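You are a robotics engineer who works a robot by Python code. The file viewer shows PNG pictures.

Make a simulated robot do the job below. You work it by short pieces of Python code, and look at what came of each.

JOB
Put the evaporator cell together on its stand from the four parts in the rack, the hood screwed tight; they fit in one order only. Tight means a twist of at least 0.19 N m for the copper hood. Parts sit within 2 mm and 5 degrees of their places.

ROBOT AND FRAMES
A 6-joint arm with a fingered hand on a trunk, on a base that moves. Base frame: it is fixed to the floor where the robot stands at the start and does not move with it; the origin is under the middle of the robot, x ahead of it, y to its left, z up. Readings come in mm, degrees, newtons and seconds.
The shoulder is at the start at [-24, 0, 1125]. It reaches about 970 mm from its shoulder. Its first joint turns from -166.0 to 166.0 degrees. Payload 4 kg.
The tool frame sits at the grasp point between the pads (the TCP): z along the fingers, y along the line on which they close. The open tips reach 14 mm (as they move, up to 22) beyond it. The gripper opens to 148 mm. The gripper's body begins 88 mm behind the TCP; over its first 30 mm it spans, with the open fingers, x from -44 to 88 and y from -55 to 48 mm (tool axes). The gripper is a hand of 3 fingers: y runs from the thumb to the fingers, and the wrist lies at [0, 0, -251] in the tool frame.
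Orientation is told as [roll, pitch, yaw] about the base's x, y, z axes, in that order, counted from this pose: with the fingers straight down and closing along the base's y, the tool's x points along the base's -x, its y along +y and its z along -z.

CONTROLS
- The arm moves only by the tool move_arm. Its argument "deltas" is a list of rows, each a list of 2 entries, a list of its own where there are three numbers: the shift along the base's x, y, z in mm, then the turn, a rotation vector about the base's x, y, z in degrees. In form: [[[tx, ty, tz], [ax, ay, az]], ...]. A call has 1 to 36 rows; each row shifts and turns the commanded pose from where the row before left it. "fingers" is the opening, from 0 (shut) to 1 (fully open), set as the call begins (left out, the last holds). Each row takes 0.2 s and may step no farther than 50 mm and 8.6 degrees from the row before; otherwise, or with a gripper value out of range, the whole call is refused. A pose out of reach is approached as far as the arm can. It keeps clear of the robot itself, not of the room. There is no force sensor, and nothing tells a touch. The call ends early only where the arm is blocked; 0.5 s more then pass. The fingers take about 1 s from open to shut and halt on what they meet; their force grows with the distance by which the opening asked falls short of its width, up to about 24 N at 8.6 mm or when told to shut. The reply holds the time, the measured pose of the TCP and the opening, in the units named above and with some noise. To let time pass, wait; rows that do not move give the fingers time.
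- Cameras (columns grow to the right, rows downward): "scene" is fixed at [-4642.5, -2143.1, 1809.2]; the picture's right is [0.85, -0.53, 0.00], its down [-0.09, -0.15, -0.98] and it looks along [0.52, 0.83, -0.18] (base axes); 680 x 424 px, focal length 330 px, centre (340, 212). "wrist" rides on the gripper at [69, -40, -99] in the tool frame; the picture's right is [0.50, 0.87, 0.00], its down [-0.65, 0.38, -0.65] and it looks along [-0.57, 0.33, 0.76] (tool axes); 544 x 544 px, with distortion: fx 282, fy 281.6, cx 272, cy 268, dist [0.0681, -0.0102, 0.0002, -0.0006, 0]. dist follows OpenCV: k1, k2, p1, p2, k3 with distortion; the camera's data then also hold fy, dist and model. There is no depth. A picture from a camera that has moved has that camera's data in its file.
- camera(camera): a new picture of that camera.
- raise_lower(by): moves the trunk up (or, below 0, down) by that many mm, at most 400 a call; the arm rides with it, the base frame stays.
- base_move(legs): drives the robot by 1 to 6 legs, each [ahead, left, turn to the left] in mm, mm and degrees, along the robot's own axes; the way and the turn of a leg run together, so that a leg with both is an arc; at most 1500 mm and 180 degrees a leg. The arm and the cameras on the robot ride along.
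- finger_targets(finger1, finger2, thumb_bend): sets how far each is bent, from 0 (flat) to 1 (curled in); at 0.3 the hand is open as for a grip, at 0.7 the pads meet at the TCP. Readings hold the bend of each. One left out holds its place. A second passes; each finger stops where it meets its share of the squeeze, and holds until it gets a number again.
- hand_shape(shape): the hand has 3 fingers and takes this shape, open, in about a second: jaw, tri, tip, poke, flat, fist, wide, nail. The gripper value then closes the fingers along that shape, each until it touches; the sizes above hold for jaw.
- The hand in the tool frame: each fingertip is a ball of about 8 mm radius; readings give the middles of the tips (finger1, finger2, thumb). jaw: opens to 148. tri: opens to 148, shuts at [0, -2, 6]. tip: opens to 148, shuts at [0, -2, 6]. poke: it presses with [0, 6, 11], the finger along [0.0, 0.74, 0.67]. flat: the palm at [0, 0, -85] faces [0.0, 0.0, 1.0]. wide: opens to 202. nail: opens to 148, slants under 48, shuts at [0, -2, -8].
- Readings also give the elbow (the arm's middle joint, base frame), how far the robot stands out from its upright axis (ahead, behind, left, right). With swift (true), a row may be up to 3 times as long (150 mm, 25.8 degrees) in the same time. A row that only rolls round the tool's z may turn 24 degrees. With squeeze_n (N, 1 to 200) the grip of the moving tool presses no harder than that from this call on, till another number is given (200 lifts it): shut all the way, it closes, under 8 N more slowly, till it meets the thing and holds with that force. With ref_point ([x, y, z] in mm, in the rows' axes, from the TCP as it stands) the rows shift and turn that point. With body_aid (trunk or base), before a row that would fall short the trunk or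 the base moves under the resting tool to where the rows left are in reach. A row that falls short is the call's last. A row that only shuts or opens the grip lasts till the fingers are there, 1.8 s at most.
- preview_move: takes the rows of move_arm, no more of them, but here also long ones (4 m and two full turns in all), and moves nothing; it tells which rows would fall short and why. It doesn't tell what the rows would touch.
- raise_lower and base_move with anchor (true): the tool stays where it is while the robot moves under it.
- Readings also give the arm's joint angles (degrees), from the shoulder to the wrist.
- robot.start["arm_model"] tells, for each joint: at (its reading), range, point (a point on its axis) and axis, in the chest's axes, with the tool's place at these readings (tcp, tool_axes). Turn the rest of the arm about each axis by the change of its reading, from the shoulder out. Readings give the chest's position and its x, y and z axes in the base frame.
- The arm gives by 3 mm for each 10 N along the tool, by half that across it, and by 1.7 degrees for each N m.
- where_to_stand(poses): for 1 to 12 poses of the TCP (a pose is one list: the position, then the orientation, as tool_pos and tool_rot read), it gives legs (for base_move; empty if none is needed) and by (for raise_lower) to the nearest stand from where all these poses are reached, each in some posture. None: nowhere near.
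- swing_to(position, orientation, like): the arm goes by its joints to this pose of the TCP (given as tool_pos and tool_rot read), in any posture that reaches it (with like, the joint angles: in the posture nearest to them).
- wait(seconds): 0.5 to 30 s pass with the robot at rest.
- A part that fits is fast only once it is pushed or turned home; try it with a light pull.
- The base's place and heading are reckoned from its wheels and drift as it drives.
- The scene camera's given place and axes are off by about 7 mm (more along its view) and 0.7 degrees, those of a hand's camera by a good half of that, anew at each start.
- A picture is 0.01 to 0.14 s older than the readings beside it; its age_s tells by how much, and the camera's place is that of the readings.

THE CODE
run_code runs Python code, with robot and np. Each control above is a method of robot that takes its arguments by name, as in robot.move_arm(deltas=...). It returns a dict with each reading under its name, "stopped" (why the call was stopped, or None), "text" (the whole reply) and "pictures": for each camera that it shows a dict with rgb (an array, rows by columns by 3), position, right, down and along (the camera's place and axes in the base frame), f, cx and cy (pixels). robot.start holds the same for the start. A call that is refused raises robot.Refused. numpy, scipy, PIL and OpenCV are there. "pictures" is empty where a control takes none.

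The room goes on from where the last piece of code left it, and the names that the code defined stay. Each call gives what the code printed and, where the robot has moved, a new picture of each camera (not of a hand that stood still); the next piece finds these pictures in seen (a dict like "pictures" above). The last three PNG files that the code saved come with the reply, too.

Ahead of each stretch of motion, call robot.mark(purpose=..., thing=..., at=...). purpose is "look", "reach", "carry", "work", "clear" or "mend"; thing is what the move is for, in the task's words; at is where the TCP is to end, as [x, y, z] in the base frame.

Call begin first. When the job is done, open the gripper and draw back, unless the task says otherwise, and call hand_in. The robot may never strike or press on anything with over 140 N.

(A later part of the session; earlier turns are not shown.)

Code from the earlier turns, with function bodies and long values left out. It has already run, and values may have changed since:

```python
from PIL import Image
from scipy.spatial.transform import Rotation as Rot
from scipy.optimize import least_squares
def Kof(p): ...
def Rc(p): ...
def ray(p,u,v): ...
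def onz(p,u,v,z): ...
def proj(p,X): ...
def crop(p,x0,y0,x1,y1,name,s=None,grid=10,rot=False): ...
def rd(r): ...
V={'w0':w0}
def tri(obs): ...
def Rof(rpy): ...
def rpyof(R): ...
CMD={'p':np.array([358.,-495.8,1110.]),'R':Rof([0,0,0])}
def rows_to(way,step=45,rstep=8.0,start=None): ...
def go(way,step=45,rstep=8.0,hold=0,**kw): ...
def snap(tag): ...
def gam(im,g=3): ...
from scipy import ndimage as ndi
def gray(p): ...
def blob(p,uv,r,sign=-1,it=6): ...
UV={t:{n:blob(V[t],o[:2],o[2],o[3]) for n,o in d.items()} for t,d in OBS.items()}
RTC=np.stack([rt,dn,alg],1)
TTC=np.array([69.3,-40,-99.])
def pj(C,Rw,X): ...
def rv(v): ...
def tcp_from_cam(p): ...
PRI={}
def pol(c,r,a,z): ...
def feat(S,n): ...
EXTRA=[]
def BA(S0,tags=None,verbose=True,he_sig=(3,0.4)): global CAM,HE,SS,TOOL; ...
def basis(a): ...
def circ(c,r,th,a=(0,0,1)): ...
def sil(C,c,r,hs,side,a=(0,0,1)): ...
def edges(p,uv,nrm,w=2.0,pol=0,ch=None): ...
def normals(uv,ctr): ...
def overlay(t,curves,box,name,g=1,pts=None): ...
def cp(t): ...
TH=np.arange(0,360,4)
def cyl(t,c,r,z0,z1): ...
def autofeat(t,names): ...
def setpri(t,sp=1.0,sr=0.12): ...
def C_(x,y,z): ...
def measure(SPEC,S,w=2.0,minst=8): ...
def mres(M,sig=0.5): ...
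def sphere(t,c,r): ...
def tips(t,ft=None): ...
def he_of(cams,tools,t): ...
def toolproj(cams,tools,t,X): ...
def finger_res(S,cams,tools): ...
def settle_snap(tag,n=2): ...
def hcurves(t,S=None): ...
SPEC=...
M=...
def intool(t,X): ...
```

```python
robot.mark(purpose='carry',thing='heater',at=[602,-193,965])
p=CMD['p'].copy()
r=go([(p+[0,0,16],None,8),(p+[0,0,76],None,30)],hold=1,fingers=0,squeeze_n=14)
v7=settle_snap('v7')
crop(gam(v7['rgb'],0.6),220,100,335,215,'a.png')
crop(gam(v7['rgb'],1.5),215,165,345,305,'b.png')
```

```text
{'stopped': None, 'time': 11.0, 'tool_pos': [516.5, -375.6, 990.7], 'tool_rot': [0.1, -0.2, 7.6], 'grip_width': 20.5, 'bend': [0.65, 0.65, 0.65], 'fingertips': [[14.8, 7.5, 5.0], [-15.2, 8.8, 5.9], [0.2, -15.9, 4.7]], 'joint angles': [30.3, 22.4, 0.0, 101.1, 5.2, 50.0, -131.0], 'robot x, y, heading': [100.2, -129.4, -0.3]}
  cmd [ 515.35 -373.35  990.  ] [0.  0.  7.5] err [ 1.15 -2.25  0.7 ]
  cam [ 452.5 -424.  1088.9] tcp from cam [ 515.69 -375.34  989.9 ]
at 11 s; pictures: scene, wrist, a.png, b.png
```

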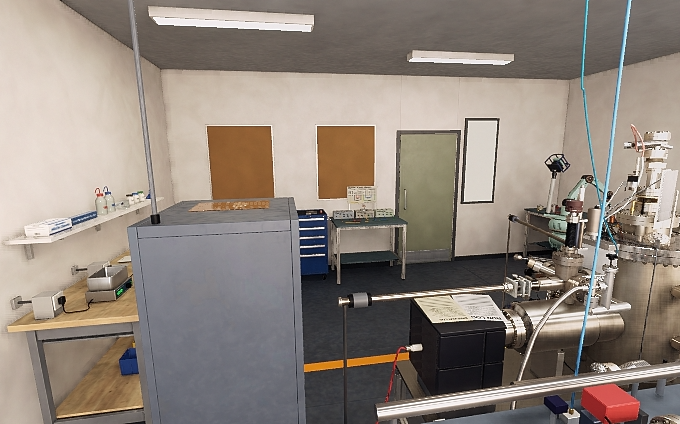

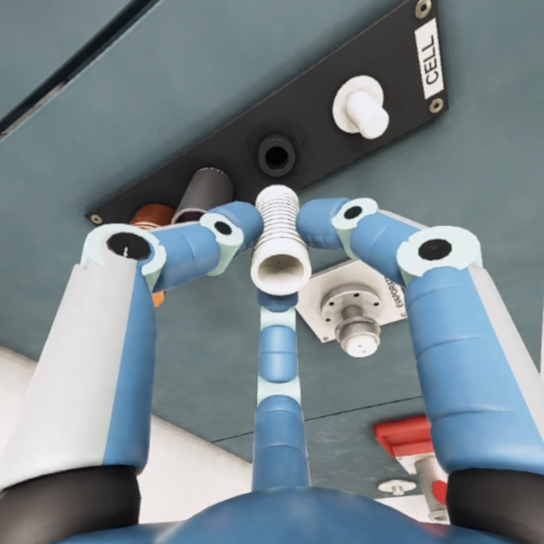

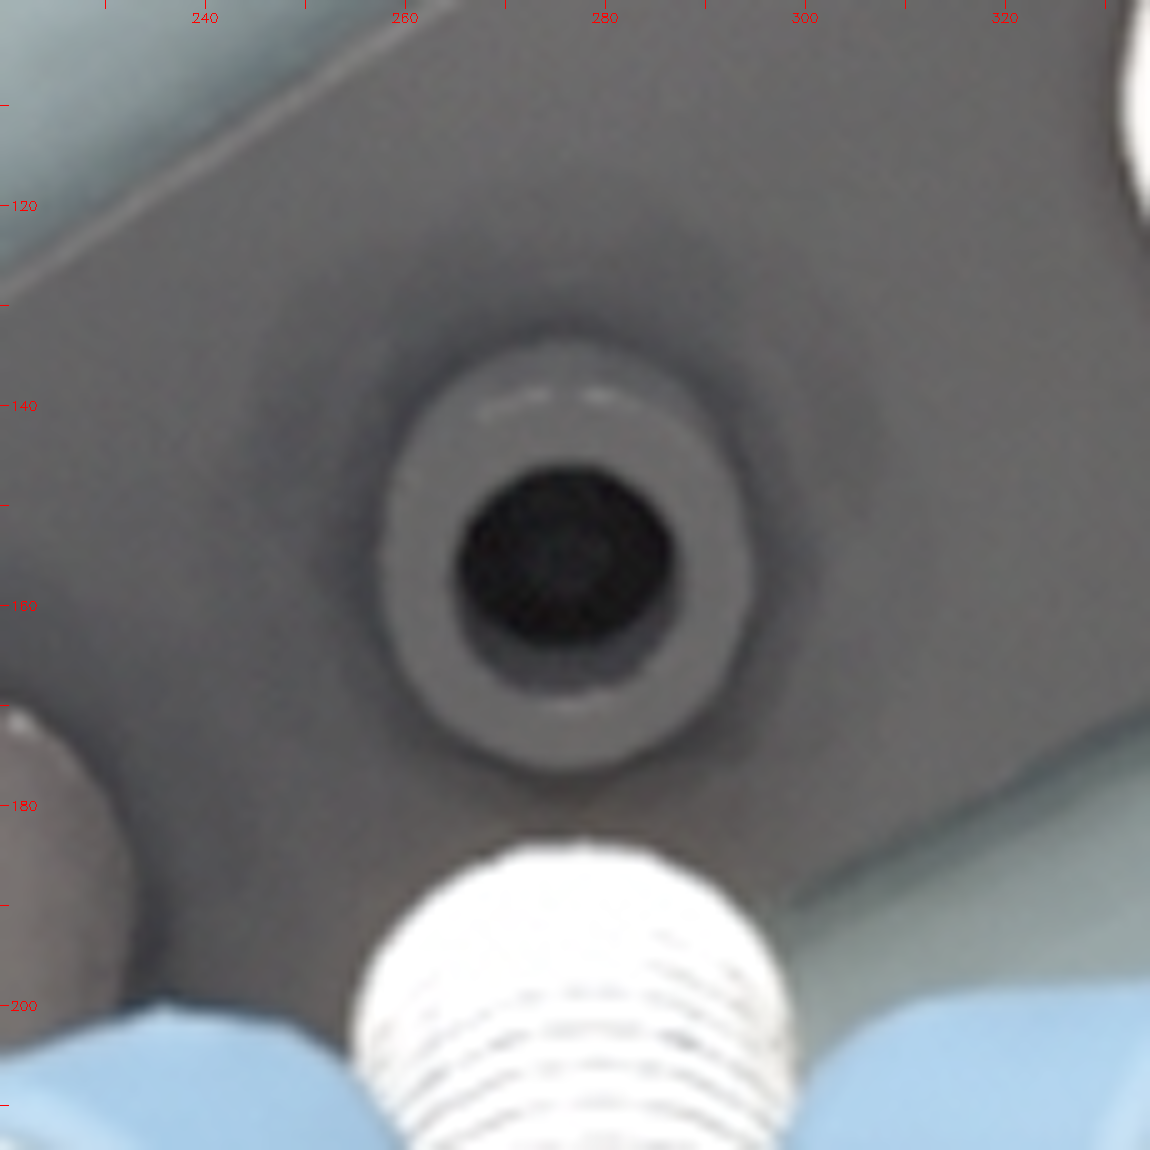

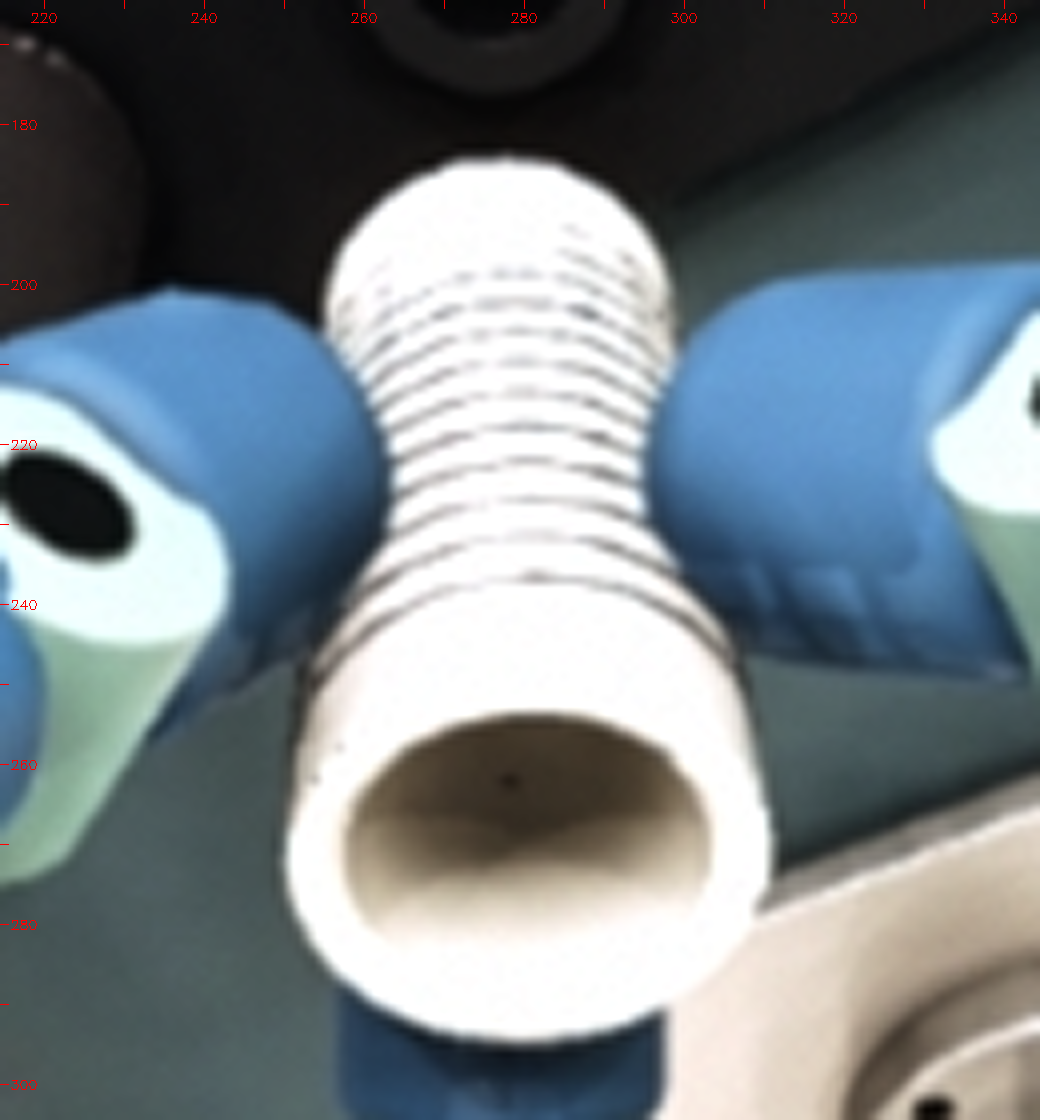

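```python
ims=[robot.camera(camera='wrist')['pictures']['wrist'] for i in range(5)]
print([ (round(i['rgb'].mean(),1),i['rgb'][200:240,270:290].mean().round(1),i['age_s']) for i in ims], v7['rgb'].mean(), seen['wrist']['rgb'].mean())
print(np.std([i['rgb'].astype(float) for i in ims],0).mean())
for t in('v6','v7'):
    autofeat(t,['r2','r3','h1','h2','h3','h4','p1'])
crop(gam(ims[-1]['rgb'],1.5),215,165,345,305,'b.png')
crop(gam(seen['wrist']['rgb'],1.5),215,165,345,305,'a.png')
```

```text
[(np.float64(136.1), np.float64(235.9), 0.055), (np.float64(128.8), np.float64(223.9), 0.055), (np.float64(133.0), np.float64(230.8), 0.055), (np.float64(142.1), np.float64(243.7), 0.055), (np.float64(135.2), np.float64(234.5), 0.055)] 144.0471588451557 130.15641895544982
4.39099620683602
r2 [501.55 137.21] [-0.34  0.3 ] 11.2
r3 [ 42.12 273.11] [0.61 0.76] 8.4
h1 [374.81 355.38] [-0.47  0.04] 4.7
h2 [398.76 364.6 ] [-0.49 -0.11] 4.6
h3 [343.45 363.79] [-0.37 -0.06] 4.6
h4 [338.43 379.64] [-0.42 -0.22] 4.4
p1 [381.76 426.16] [-0.95 -0.18] 4.1
r2 [436.43 103.74] [-0.01  1.19] 8.4
r3 [ 96.   217.25] [-0.17  1.12] 6.8
h1 [356.1  293.94] [-0.06  0.7 ] 4.1
h2 [376.02 303.02] [-0.2   0.78] 4.0
h3 [331.08 302.69] [0.1  0.74] 4.0
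h4 [327.56 319.01] [-0.    0.56] 3.8
p1 [359.61 344.73] [-0.19  0.82] 3.5
at 11 s; pictures: b.png, a.png
```

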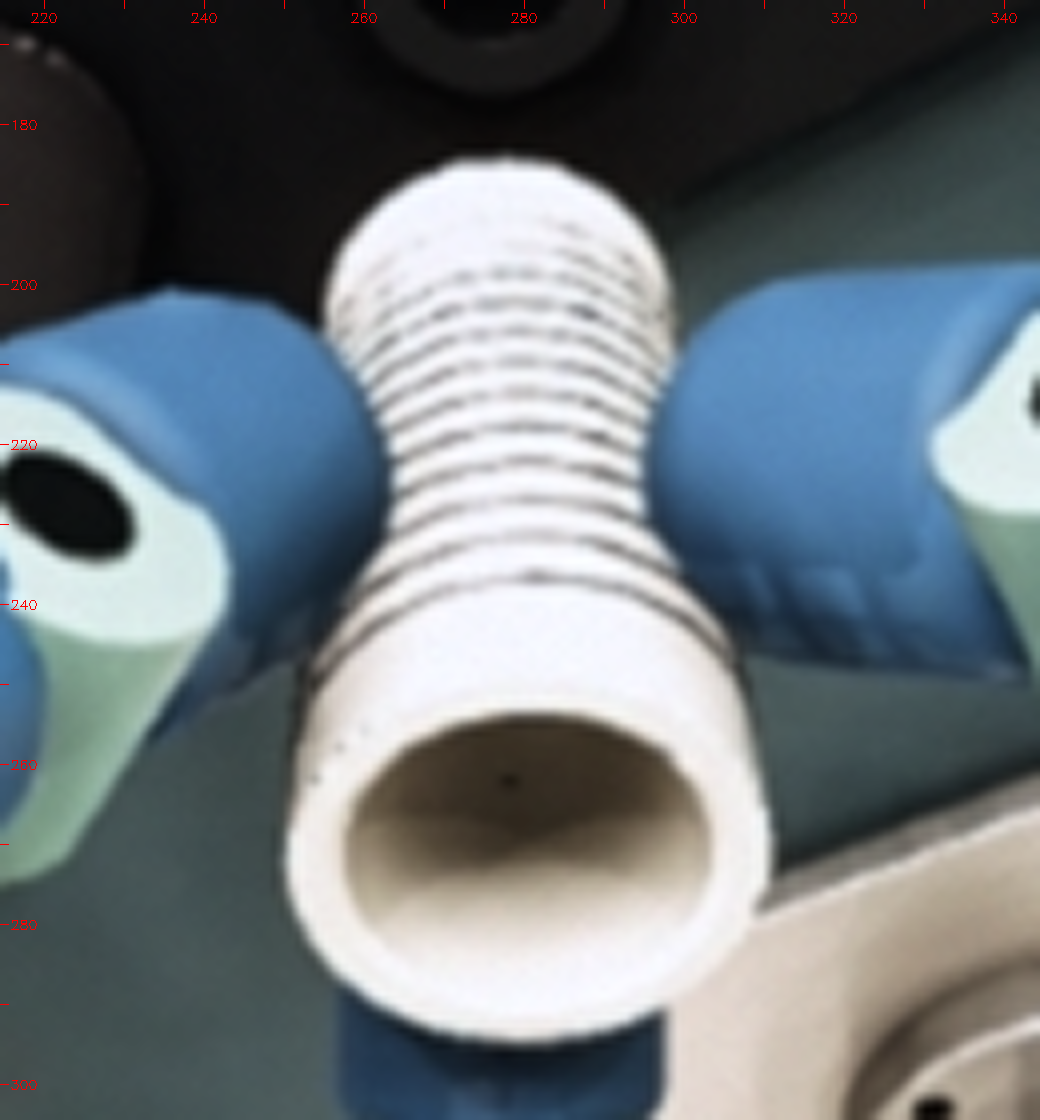

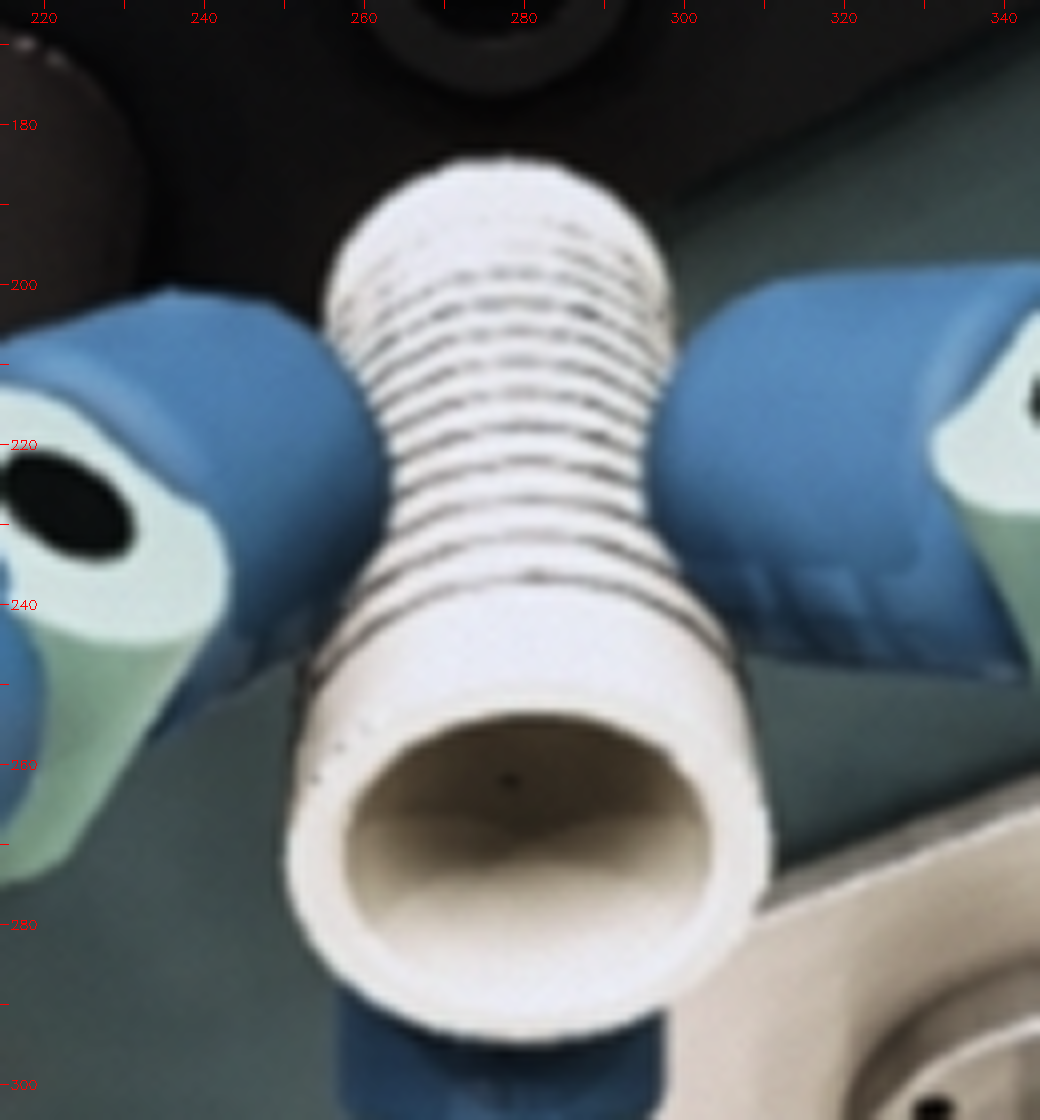

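```python
def settle_snap(tag,n=8,keep=3):
    ims=[robot.camera(camera='wrist')['pictures']['wrist']['rgb'] for i in range(n)]
    p=snap(tag); ims.sort(key=lambda a:a.mean()); p['rgb']=np.mean([a.astype(float) for a in ims[:keep]],0).round().astype(np.uint8); setpri(tag); return p
v7=settle_snap('v7')
s=BA(dict(SS),verbose=True)
def axis_of(x): a=np.array([x[3]/57.3,x[4]/57.3,1]); return a/np.linalg.norm(a)
def fitpart(t,x0,arcs,prior,ws=(4,2,1.5),sig=0.4,minst=5,show=None):
    # x: base centre (3), tilt toward x, y (deg); arcs: (height, radius, a0,a1,pol) or ('sil',radius,h0,h1,side,pol)
    x=np.array(x0,float); C,Rw=CAM[t]
    def pts(x,A,par):
        a=axis_of(x)
        if A[0]=='sil': return sil(C,x[:3],A[1],par,A[4],a)
        return circ(x[:3]+a*A[0],A[1],par,a)
    for w in ws:
        Ms=[]
        for A in arcs:
            az=np.degrees(np.arctan2(C[1]-x[1],C[0]-x[0]))
            if A[0]=='sil': par=np.linspace(A[2],A[3],8); d=0.3; ctr=pj(C,Rw,x[:3]+axis_of(x)*par[:,None]); pl=A[5]
            else: par=az+np.linspace(A[2],A[3],max(5,int(abs(A[3]-A[2])/8))); d=1; ctr=pj(C,Rw,x[:3]+axis_of(x)*A[0]); pl=A[4]
            uv=pj(C,Rw,pts(x,A,par)); t2=pj(C,Rw,pts(x,A,par+d))-uv
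            n=np.c_[t2[:,1],-t2[:,0]]; n/=np.linalg.norm(n,axis=1)[:,None]; n*=np.sign(((uv-ctr)*n).sum(1))[:,None]
            e,st=edges(V[t],uv,n,w,pl); ok=st>minst
            if ok.any(): Ms.append((A,par[ok],n[ok],e[ok]))
        f=lambda x:np.concatenate([((pj(C,Rw,pts(x,A,par))-e)*n).sum(1)/sig for A,par,n,e in Ms]+[np.atleast_1d(prior(x))])
        s=least_squares(f,x,loss='soft_l1'); x=s.x
    sd=np.sqrt(np.diag(np.linalg.inv(s.jac.T@s.jac)))
    print(t,'fit',x,'sd',sd,'res',[(len(par),round(float(np.mean(((pj(C,Rw,pts(x,A,par))-e)*n).sum(1))),2),round(float(np.std(((pj(C,Rw,pts(x,A,par))-e)*n).sum(1))),2)) for A,par,n,e in Ms])
    if show: overlay(t,[pts(x,A,TH) if A[0]!='sil' else pts(x,A,np.linspace(A[2],A[3],20)) for A in arcs],show[0],show[1],pts=np.concatenate([m[3] for m in Ms]))
    return x
HL=SS['hz1']-SS['hz0']
HARC=[(0,SS['hr'],-75,75,-1),(HL,SS['hr'],100,260,-1),(HL,SS['hri'],-90,90,1)]
x5=fitpart('v5',[SS['hx'],SS['hy'],SS['hz0'],0,0],HARC,lambda x:(x[2]-SS['hz0'])/0.3)
x6=fitpart('v6',[SS['hx']-1,SS['hy']-1,SS['hz0'],-1,-1],HARC,lambda x:(x[2]-SS['hz0'])/0.3)
print('in tool v6',intool('v6',x6[:3]),axis_of(x6)@TOOL['v6'][1]*57.3)
g=TOOL['v7'][0]+TOOL['v7'][1]@intool('v6',x6[:3])
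x7=fitpart('v7',[*g,x6[3],x6[4]],HARC,lambda x:(x[2]-g[2])/3,show=((225,170,335,305),'a.png'))
print('in tool v7',intool('v7',x7[:3]),axis_of(x7)@TOOL['v7'][1]*57.3)
```

```text
cam [ 452.5 -424.  1088.9] tcp from cam [ 515.69 -375.34  989.9 ]
cost 84.37496287482506 707
cx=602.07±1.28, cy=-193.06±1.61, phi=-22.89±0.24, sa=51.81±0.23, zs=859.33±2.27, rb=29.38±0.11, zf=872.13±2.24, d=6.00±0.09, zt=920.97±2.19, pphi=66.70±0.66, r1x=400.77±1.48, r1y=-356.35±1.09, r2x=422.45±1.35, r2y=-304.30±1.14, r3x=661.51±2.03, r3y=-465.88±1.60, zr=861.08±2.24, hx=515.68±1.55, hy=-373.33±1.23, hr=12.30±0.10, hri=9.40±0.08, hz0=870.24±2.26, hz1=928.25±2.18, kx=455.39±1.44, ky=-348.13±1.13, kR=17.22±0.08, kz0=860.23±2.24, kr=8.01±0.14, kz1=905.11±2.21, gx=571.35±1.72, gy=-398.79±1.35, gR=18.23±0.24, gr=15.32±0.16, gz1=925.96±2.21, ox=633.70±1.96, oy=-416.46±1.51, oR=24.18±0.22, oz1=945.08±2.23, orr=7.35±0.15, wr=15.60±0.12
HE [-2.27 -1.66 -0.14 -0.18  0.27  0.07] [1.74 0.82 2.08 0.09 0.15 0.18]
w0 [ 259.09 -365.94 1112.45] [-0.26  0.16 -0.07] dev [ 0.89  0.76  2.85 -0.26  0.11 -0.07]
v1 [ 357.58 -495.15 1110.57] [-0.03 -0.04  0.05] dev [-0.02  0.45  0.17 -0.03 -0.04  0.05]
v2 [ 445.07 -370.8   985.31] [-0.15  0.18 -0.02] dev [ 0.26 -0.34  0.29 -0.05  0.07 -0.06]
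v3 [ 603.48 -200.88  959.6 ] [ 0.19  0.24 40.04] dev [ 0.01  0.37 -0.52  0.    0.25 -0.03]
v4 [ 515.72 -371.58  961.97] [ 0.16 -0.17  7.52] dev [ 0.71  0.25  0.24  0.04 -0.04  0.01]
v5 [ 515.21 -372.31  914.5 ] [ 0.09 -0.06  7.59] dev [-0.28 -0.85 -0.06  0.01  0.03 -0.  ]
v6 [ 515.69 -373.53  914.38] [ 0.06 -0.18  7.59] dev [-0.34  0.07  0.1   0.01 -0.11 -0.01]
v7 [ 515.81 -375.12  989.86] [ 0.06 -0.13  7.56] dev [-0.33 -0.29 -0.44  0.    0.01  0.02]
v5 fit [ 515.75 -373.29  870.25   -0.13   -0.02] sd [0.1  0.1  0.17 0.11 0.11] res [(18, -0.01, 0.13), (20, -0.03, 0.22), (21, 0.12, 0.37)]
v6 fit [ 514.22 -373.67  870.43   -1.8    -0.8 ] sd [0.1  0.1  0.19 0.11 0.1 ] res [(18, -0.02, 0.11), (20, -0.05, 0.21), (22, 0.06, 0.26)]
in tool v6 [ 1.61  0.01 43.95] [  1.71  -0.49 -57.27]
v7 fit [ 514.29 -375.15  946.87   -1.82   -0.79] sd [0.11 0.1  0.22 0.11 0.11] res [(18, -0.0, 0.11), (20, -0.0, 0.31), (22, 0.06, 0.22)]
in tool v7 [ 1.61  0.13 42.99] [  1.78  -0.49 -57.27]
at 11 s; pictures: a.png
```

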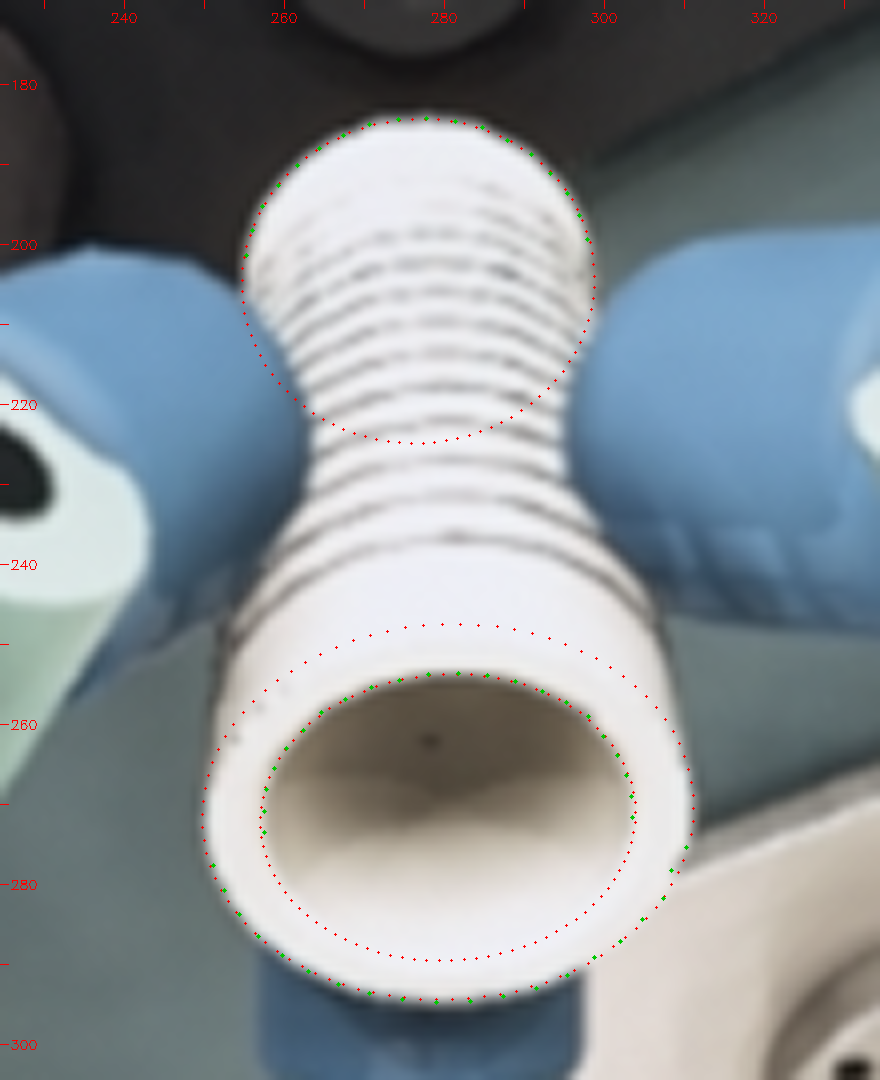

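```python
def ccen(ft):
    P=np.array(ft)[:,:2]; A=2*(P[1:]-P[0]); b=(P[1:]**2).sum(1)-(P[0]**2).sum(); c=np.linalg.solve(A,b); return c,np.linalg.norm(P[0]-c)
def tocam(t,X): return (np.array(X)-CAM[t][0])@CAM[t][1]
GR=[]
for t,x in(('v6',x6),('v7',x7)):
    c,rr=ccen(V[t]['r']['fingertips']); print(c,rr)
    GR.append((t,tocam(t,x[:3]+axis_of(x)*38),c))
HB_cam=tocam('v7',x7[:3]); HA_cam=axis_of(x7)@CAM['v7'][1]
def grip_res(S,cams,tools):
    return np.concatenate([(((cams[t][0]+cams[t][1]@Xc-tools[t][0])@tools[t][1])[:2]-c)/1.0 for t,Xc,c in GR])
EXTRA[:]=[mres(M),finger_res,grip_res]; s=BA(dict(SS))
print(grip_res(SS,CAM,TOOL),finger_res(SS,CAM,TOOL))
def cam2tool(Xc): return TTC+HE[:3]+RTC@rv(HE[3:])@Xc
def dir2tool(a): return RTC@rv(HE[3:])@a
print(cam2tool(HB_cam),dir2tool(HA_cam)*57.3)
```

```text
[0.05 0.95] 17.15489687463303
[-0.52  0.8 ] 16.718357944801017
cost 85.86850285160189 711
cx=603.60±0.89, cy=-191.03±1.06, phi=-22.67±0.21, sa=51.81±0.23, zs=857.67±2.08, rb=29.38±0.11, zf=870.48±2.05, d=6.00±0.09, zt=919.33±2.00, pphi=66.92±0.65, r1x=402.91±0.72, r1y=-355.11±0.73, r2x=424.39±0.67, r2y=-302.97±0.76, r3x=664.09±1.34, r3y=-463.65±0.86, zr=859.43±2.05, hx=517.89±0.80, hy=-371.66±0.65, hr=12.30±0.10, hri=9.40±0.08, hz0=868.60±2.07, hz1=926.62±1.99, kx=457.50±0.69, ky=-346.68±0.67, kR=17.22±0.08, kz0=858.59±2.06, kr=8.01±0.14, kz1=903.48±2.01, gx=573.65±1.04, gy=-396.91±0.69, gR=18.23±0.24, gr=15.32±0.16, gz1=924.34±2.02, ox=636.10±1.34, oy=-414.34±0.80, oR=24.19±0.22, oz1=943.44±2.03, orr=7.35±0.15, wr=15.59±0.12
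HE [-4.91 -0.69  1.49 -0.18  0.41 -0.1 ] [0.71 0.49 1.87 0.09 0.13 0.15]
w0 [ 258.76 -366.43 1112.48] [-0.26  0.16 -0.07] dev [ 0.56  0.27  2.88 -0.26  0.11 -0.07]
v1 [ 357.73 -495.27 1110.59] [-0.03 -0.05  0.05] dev [ 0.13  0.33  0.19 -0.03 -0.05  0.05]
v2 [ 444.79 -370.62  985.33] [-0.15  0.19 -0.01] dev [-0.02 -0.15  0.31 -0.04  0.07 -0.05]
v3 [ 603.93 -201.37  959.58] [ 0.18  0.25 40.04] dev [ 0.45 -0.11 -0.55 -0.01  0.25 -0.03]
v4 [ 515.61 -371.44  961.96] [ 0.16 -0.17  7.52] dev [ 0.6   0.38  0.23  0.04 -0.04  0.01]
v5 [ 515.11 -372.17  914.5 ] [ 0.09 -0.06  7.59] dev [-0.38 -0.72 -0.07  0.01  0.03 -0.  ]
v6 [ 515.59 -373.4   914.37] [ 0.07 -0.18  7.6 ] dev [-0.44  0.2   0.09  0.01 -0.1  -0.01]
v7 [ 515.73 -374.99  989.87] [ 0.06 -0.13  7.57] dev [-0.42 -0.16 -0.44  0.01  0.02  0.03]
[ 0.2  -0.06  0.82  0.2 ] [ 0.24 -0.12 -0.38]
[-0.88  1.34 44.61] [  1.77  -0.5  -57.27]
at 11 s; pictures: none, as the robot has not moved
```

```python
def align(a,b):
    a=a/np.linalg.norm(a); b=np.array(b,float)/np.linalg.norm(b); v=np.cross(a,b); s=np.linalg.norm(v)
    return np.eye(3) if s<1e-9 else Rot.from_rotvec(v/s*np.arctan2(s,a@b)).as_matrix()
def pose_for(target,yaw,b_tool,a_tool):
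    Ry=Rof([0,0,yaw]); R=align(Ry@a_tool,[0,0,1])@Ry
    return np.array(target)-R@b_tool,R
hb,ha=cam2tool(HB_cam),dir2tool(HA_cam)
ST=np.array([SS['cx'],SS['cy'],SS['zt']])
pa,Ra=pose_for(ST+[-15,-30,27],22,hb,ha); pb,Rb=pose_for(ST+[0,0,14],25,hb,ha)
robot.mark(purpose='carry',thing='heater',at=[round(v) for v in pb-[0,0,14]])
r=go([(pa,Ra),(pb,Rb,18)],hold=2)
v8=settle_snap('v8')
autofeat('v8',['s1','s3','h1','h2','h3','h4'])
Image.fromarray(v8['rgb']).resize((1300,1300),Image.LANCZOS).save('a.png')
```

```text
{'stopped': None, 'time': 13.1, 'tool_pos': [606.4, -193.8, 979.0], 'tool_rot': [-0.6, 1.8, 24.8], 'grip_width': 20.2, 'bend': [0.65, 0.65, 0.65], 'fingertips': [[14.8, 7.5, 5.0], [-15.2, 8.8, 5.9], [0.2, -15.9, 4.7]], 'joint angles': [6.3, 26.9, 0.0, 93.6, -0.8, 53.1, -120.5], 'robot x, y, heading': [100.1, -129.4, -0.3]}
  cmd [ 604.46 -191.68  977.96] [-0.5   1.77 24.99] err [ 1.94 -2.12  1.04]
  cam [ 561.5 -255.6 1079.7] tcp from cam [ 604.69 -192.29  978.27]
s1 [342.37  54.96] [-1.9   0.62] 8.5
s3 [183.9   97.36] [-1.08 -0.1 ] 8.0
h1 [290.84 122.84] [-0.48 -0.71] 6.0
h2 [317.06 156.92] [-0.18 -0.62] 5.6
h3 [247.95 133.2 ] [-0.65 -0.57] 5.9
h4 [237.97 174.5 ] [-0.8  -0.41] 5.5
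at 13 s; pictures: scene, wrist, a.png
```

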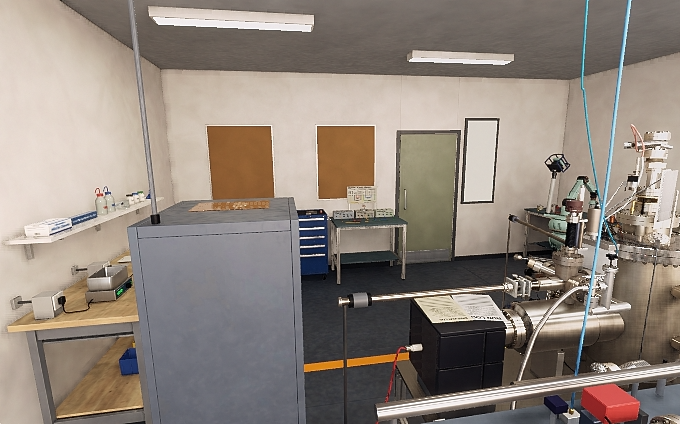

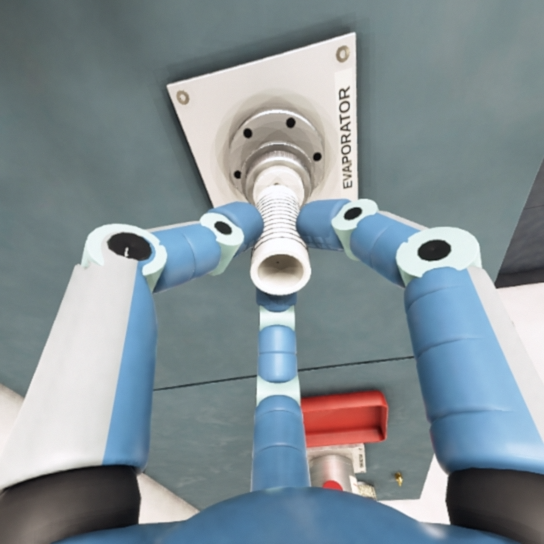

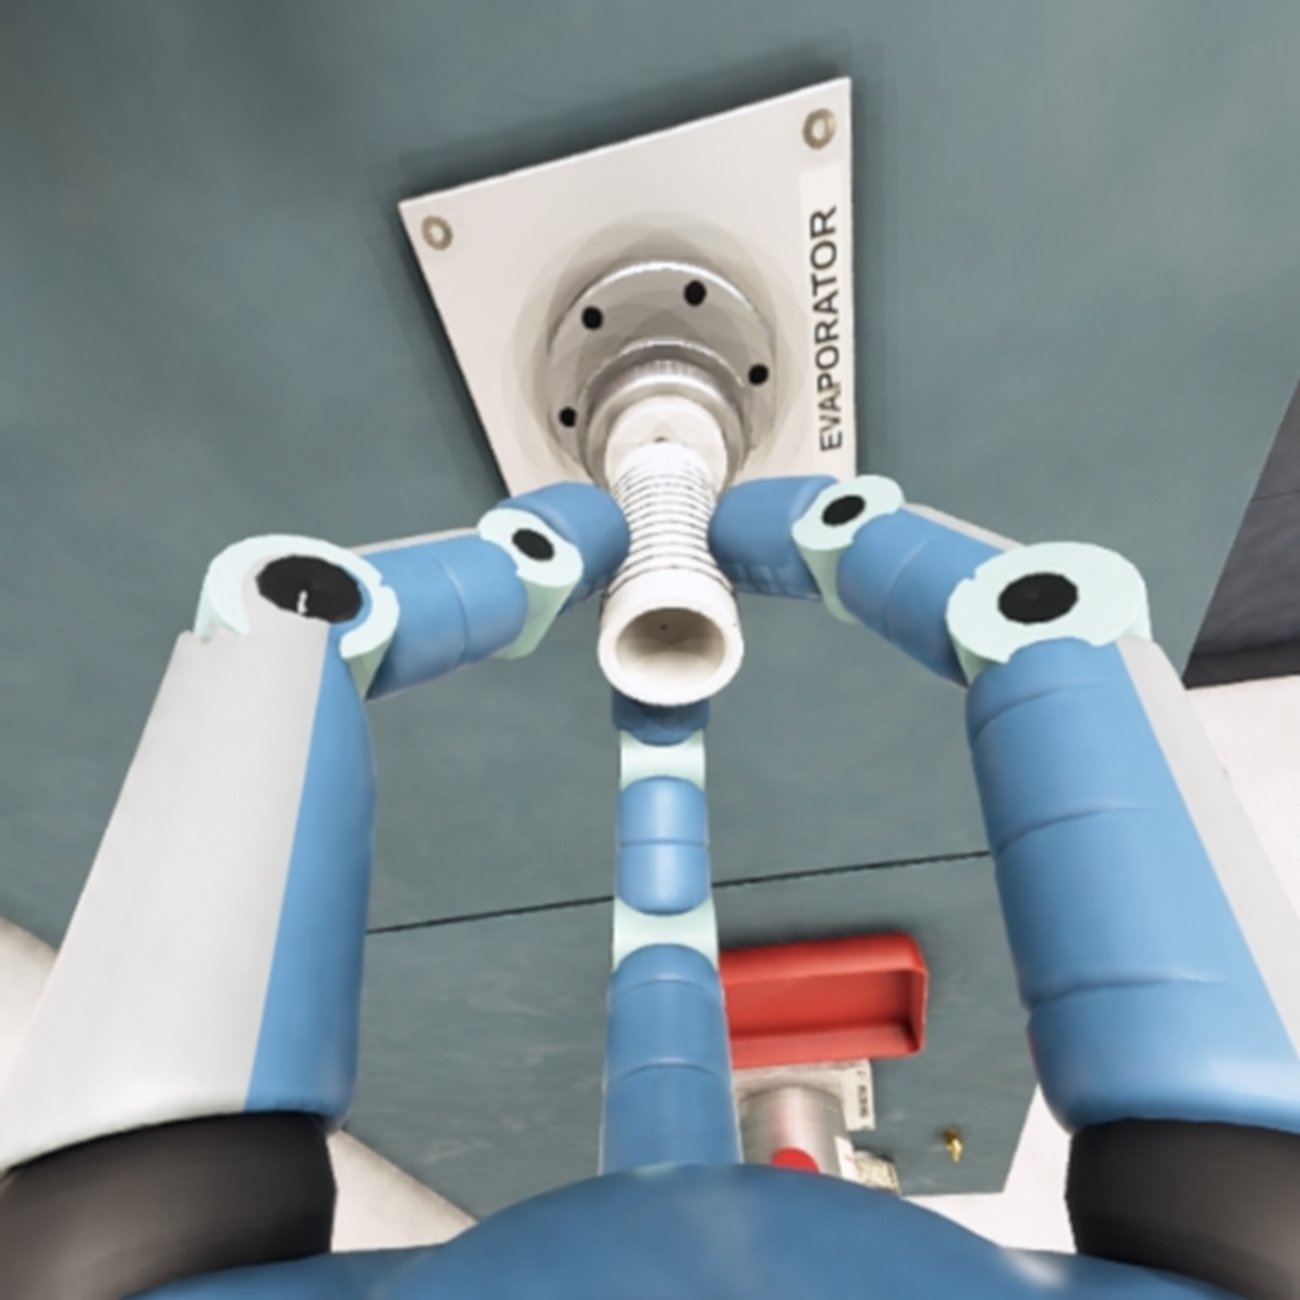

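```python
def ringfit(t,n,rad):
    X=feat(SS,n); uv0=pj(*CAM[t],X)[0]; off=np.zeros(2); th=np.arange(0,360,20.)
    for w in(2.5,1.5):
        uv=pj(*CAM[t],circ(X,rad,th))+off; t2=pj(*CAM[t],circ(X,rad,th+1))+off-uv
        nn=np.c_[t2[:,1],-t2[:,0]]; nn/=np.linalg.norm(nn,axis=1)[:,None]; nn*=np.sign(((uv-uv0-off)*nn).sum(1))[:,None]
        e,st=edges(V[t],uv,nn,w,1); ok=st>4
        A=np.c_[nn[ok],np.ones(ok.sum())]; b=((e-uv)*nn).sum(1)[ok]
        s=least_squares(lambda x:(A@x-b)/0.2,np.zeros(3),loss='soft_l1'); off+=s.x[:2]
    return uv0+off,s.x[2],ok.sum(),np.std(A@s.x-b)
for t in('v3','v8','v4','v5'):
    for n in list(UV[t]):
        if n[0]=='s':
            u,dr,k,sd=ringfit(t,n,4.2); print(t,n,u-UV[t][n],round(dr,2),k,round(sd,2)); 
            if sd<0.4 and k>12: UV[t][n]=u
s=BA(dict(SS),verbose=False); print(HE,{k:round(SS[k],2) for k in('cx','cy','zt','phi','pphi','sa','zs','zf')})
ST=np.array([SS['cx'],SS['cy'],SS['zt']])
print({n:(pj(*CAM['v8'],feat(SS,n))[0]-UV['v8'][n]).round(2) for n in UV['v8']})
def heater_world(t): return CAM[t][0]+CAM[t][1]@HB_cam, CAM[t][1]@HA_cam
b,a=heater_world('v8'); print('bottom-ST',b-ST,'axis',a*57.3,'tool',TOOL['v8'][0]-CMD['p'])
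x8=fitpart('v8',[*b,a[0]*57.3,a[1]*57.3],HARC[1:],lambda x:np.r_[(x[2]-b[2])/1,(x[3:]-a[:2]*57.3)/0.3])
overlay('v8',cyl('v8',b,SS['hr'],b[2],b[2]+58)[:2]+[circ(ST,SS['wr'],TH),circ(feat(SS,'p1'),2,TH),circ(feat(SS,'p2'),2,TH)],(225,135,335,245),'a.png',g=3)
```

```text
v3 s1 [ 1.63 -0.39] -0.19 17 0.43
v3 s2 [0.04 0.25] -0.21 18 0.15
v3 s3 [-0.19  0.1 ] -0.36 18 0.17
v3 s4 [0.06 0.23] -0.22 18 0.14
v8 s1 [ 1.95 -2.08] -0.37 18 0.26
v8 s3 [-0.5  -0.14] -0.37 18 0.17
v4 s1 [-0.01 -0.04] -0.05 18 0.17
v5 s1 [ 0.19 -0.17] 0.04 18 0.19
[-4.88 -0.66  1.5  -0.2   0.4  -0.07] {'cx': np.float64(603.56), 'cy': np.float64(-191.25), 'zt': np.float64(919.61), 'phi': np.float64(-22.66), 'pphi': np.float64(66.92), 'sa': np.float64(51.83), 'zs': np.float64(858.12), 'zf': np.float64(870.8)}
{'s1': array([-0.19,  0.06]), 's3': array([ 0.32, -0.56]), 'h1': array([ 0.  , -0.03]), 'h2': array([-0.09,  0.08]), 'h3': array([-0.05, -0.05]), 'h4': array([0.15, 0.07])}
bottom-ST [ 1.04 -0.51 13.47] axis [-0.03  0.07 57.3 ] tool [ 0.97 -0.7  -0.27]
v8 fit [ 605.04 -191.18  932.64   -0.18   -0.29] sd [0.36 0.58 0.33 0.29 0.4 ] res [(20, -0.02, 0.12), (22, 0.04, 0.19)]
at 13 s; pictures: a.png
```

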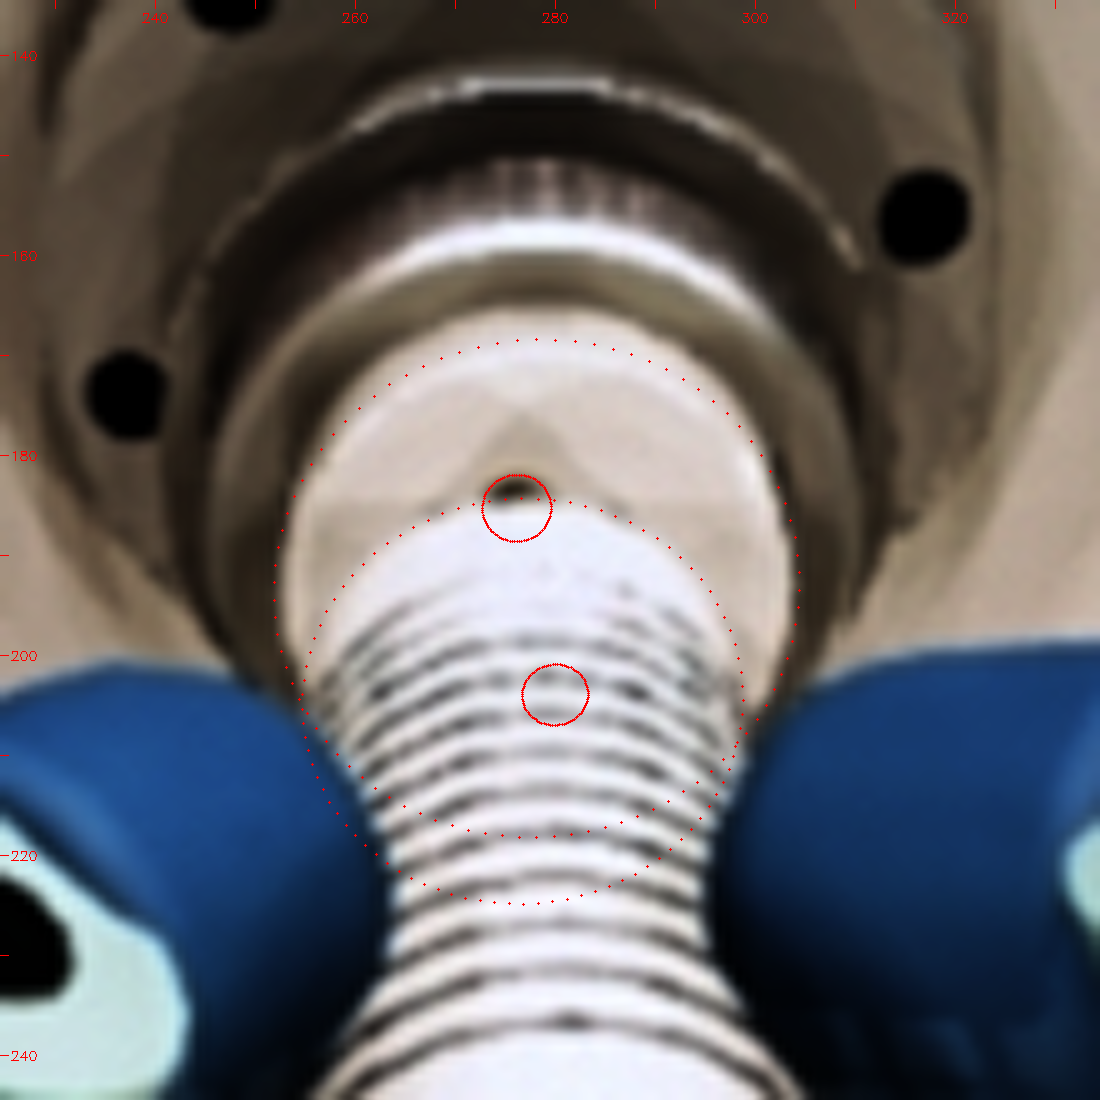

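```python
def locate(t,names=None,quiet=True):
    names=names or ['s1','s2','s3','s4','h1','h2','h3','h4','h5','h6x']
    def cam(d):
        pos=PRI[t][0]+d[:3]; R=rv(d[3:])@PRI[t][1]; return (pos,R),(pos+R@(TTC+HE[:3]),R@RTC@rv(HE[3:]))
    d=np.zeros(6); g=gray(V[t]); rgb=V[t]['rgb'].astype(float)
    for it in range(2):
        obs={}
        for n in names:
            X=feat(SS,n); uv=pj(*CAM[t],X)[0]; dep=(X-CAM[t][0])@CAM[t][1][:,2]
            if not(12<uv[0]<532 and 12<uv[1]<532): continue
            if n[0]=='h':
                rr=3.2*282/dep+1.5; b=blob(V[t],uv,rr+(1.5 if it==0 else 0),-1)
                if not np.isfinite(b).all(): continue
                c=ndi.map_coordinates(g,[[b[1]],[b[0]]],order=1)[0]; ang=np.radians(np.arange(0,360,30))
                rg=ndi.map_coordinates(g,[b[1]+rr*np.sin(ang),b[0]+rr*np.cos(ang)],order=1)
                if c<70 and rg.min()>c+35 and np.linalg.norm(b-uv)<(5 if it==0 else 1.5): obs[n]=b
            elif it>0:
                px=rgb[int(uv[1]),int(uv[0])]
                if px[2]>px[0]+5: continue
                try: u,dr,k,sd=ringfit(t,n,4.0)
                except Exception: continue
                if sd<0.3 and k>14 and abs(dr)<0.7 and np.linalg.norm(u-uv)<2: obs[n]=u
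        ns=list(obs); Xs=np.array([feat(SS,n) for n in ns]); U=np.array([obs[n] for n in ns]); w=np.array([0.4 if n[0]=='s' else 0.15 for n in ns])
        f=lambda d:np.r_[((pj(*cam(d)[1],Xs)-U)/w[:,None]).ravel(),d[:3]/PRI[t][2],d[3:]/PRI[t][3]]
        s=least_squares(f,d,loss='soft_l1',f_scale=2); d=s.x; TOOL[t],CAM[t]=cam(d)
    UV[t]=obs
    print(t,'used',ns,'rms',np.sqrt(np.mean((pj(*CAM[t],Xs)-U)**2)).round(2),'tool-cmd',TOOL[t][0]-V[t]['cmd'][0],'rot',Rot.from_matrix(TOOL[t][1]@V[t]['cmd'][1].T).as_rotvec(degrees=True))
def shift_of(t,ref,box):
    x0,y0,x1,y1=box; a=gray(V[ref])[y0:y1,x0:x1]; g=gray(V[t]); ys,xs=np.mgrid[y0:y1,x0:x1]
    hp=lambda z:(z-z.mean())/z.std()
    best=min(((np.mean((hp(g[y0+j:y1+j,x0+i:x1+i])-hp(a))**2)+0.01*np.hypot(i,j),i,j) for i in range(-4,5) for j in range(-4,9)))
    s=least_squares(lambda d:(hp(ndi.map_coordinates(g,[ys+d[1],xs+d[0]],order=3))-hp(a)).ravel(),np.array(best[1:],float),diff_step=None,x_scale=1)
    return s.x
def hcheck(t):
    settle_snap(t); locate(t)
    b,a=heater_world(t); top=shift_of(t,'v8',(256,250,306,275)); low=shift_of(t,'v8',(265,196,293,240))
    print('  nominal bottom-ST',b-ST,'axis',(a*57.3)[:2],'px shift top',top,'low',low)
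    return b-ST,top,low
locate('v8')
robot.mark(purpose='work',thing='heater into the socket',at=[603.5,-191.2,964])
r=go([(CMD['p']+[-1.0,0.5,-3],None),(CMD['p']+[-1.0,0.5,-7.5],None,2.3)],hold=2)
hcheck('v9')
crop(gam(V['v9']['rgb'],3),225,150,335,300,'a.png')
```

```text
v8 used ['s1', 's3', 'h1', 'h2', 'h3', 'h4'] rms 0.2 tool-cmd [ 0.99 -0.7  -0.32] rot [-0.08 -0.03 -0.16]
{'stopped': None, 'time': 14.3, 'tool_pos': [605.0, -190.2, 973.1], 'tool_rot': [-0.7, 1.7, 24.8], 'grip_width': 20.9, 'bend': [0.66, 0.65, 0.65], 'fingertips': [[14.8, 7.5, 5.0], [-15.7, 9.6, 5.6], [0.2, -15.9, 4.7]], 'joint angles': [6.2, 27.3, 0.0, 94.2, -0.8, 52.1, -120.4], 'robot x, y, heading': [100.1, -129.4, -0.3]}
  cmd [ 603.46 -191.18  970.46] [-0.5   1.77 24.99] err [1.54 0.98 2.64]
  cam [ 560.7 -254.  1073.4] tcp from cam [ 603.89 -190.69  971.97]
v9 used ['s1', 's3', 'h1', 'h2', 'h3', 'h4'] rms 0.23 tool-cmd [ 0.82 -0.4   0.82] rot [-0.09 -0.08 -0.13]
  nominal bottom-ST [-0.07  0.29  7.05] axis [-0.08  0.07] px shift top [1.2  1.87] low [ 0.23 -3.33]
at 14 s; pictures: scene, wrist, a.png
```

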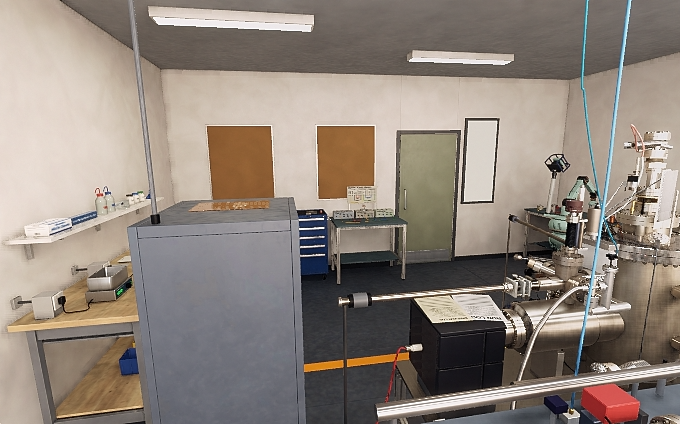

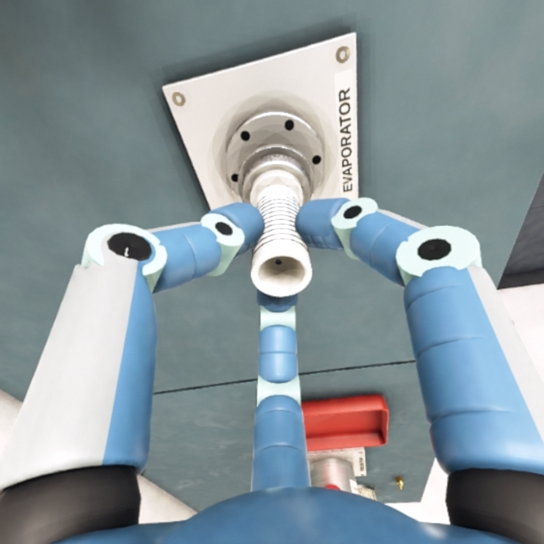

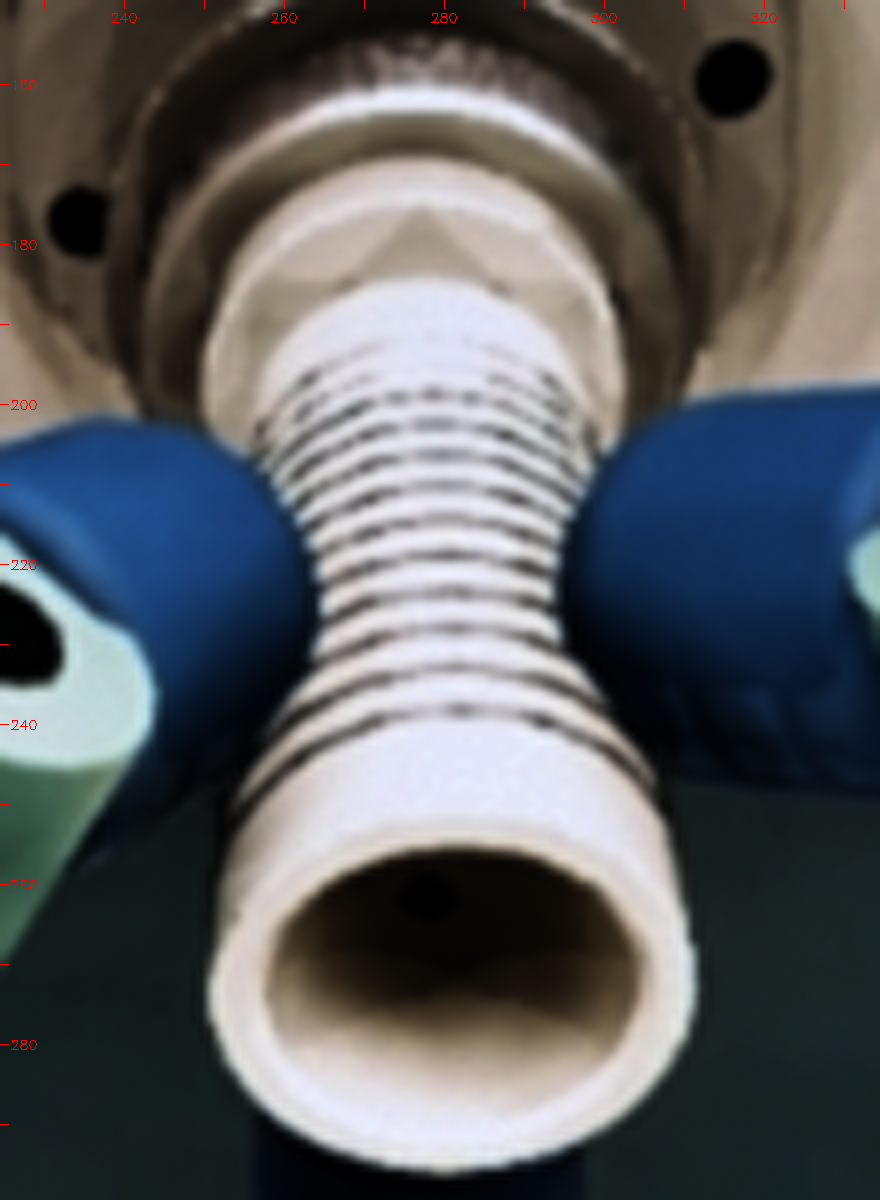

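```python
HARC2=[(0,SS['hr']-0.15,-70,70,-1),(HL,SS['hr'],100,260,-1),(HL,SS['hri'],-90,90,1)]
def hfit(t,x0=None,show=None):
    b,a=heater_world(t)
    x=fitpart(t,x0 if x0 is not None else [*b,a[0]*57.3,a[1]*57.3],HARC2,lambda x:(x[2]-b[2])/3,ws=(2.5,1.5,1.2),minst=2,show=show)
    print('   bottom-ST',x[:3]-ST,'tilt',x[3:],'in tool',intool(t,x[:3]),(axis_of(x)@TOOL[t][1]*57.3)[:2]); return x
x8=hfit('v8'); x9=hfit('v9',show=((225,165,335,305),'a.png'))
```

```text
v8 fit [ 604.71 -191.77  932.94    0.01    0.03] sd [0.11 0.12 0.2  0.11 0.12] res [(17, -0.04, 0.3), (20, -0.02, 0.16), (22, 0.07, 0.22)]
   bottom-ST [ 1.15 -0.52 13.33] tilt [0.01 0.03] in tool [-0.97  1.33 44.69] [ 1.76 -0.56]
v9 fit [ 603.12 -191.48  927.7     0.13    0.75] sd [0.11 0.12 0.2  0.11 0.12] res [(17, 0.04, 0.26), (20, -0.02, 0.2), (22, 0.03, 0.21)]
   bottom-ST [-0.44 -0.23  8.09] tilt [0.13 0.75] in tool [-0.31  1.04 43.58] [1.31 0.01]
at 14 s; pictures: a.png
```

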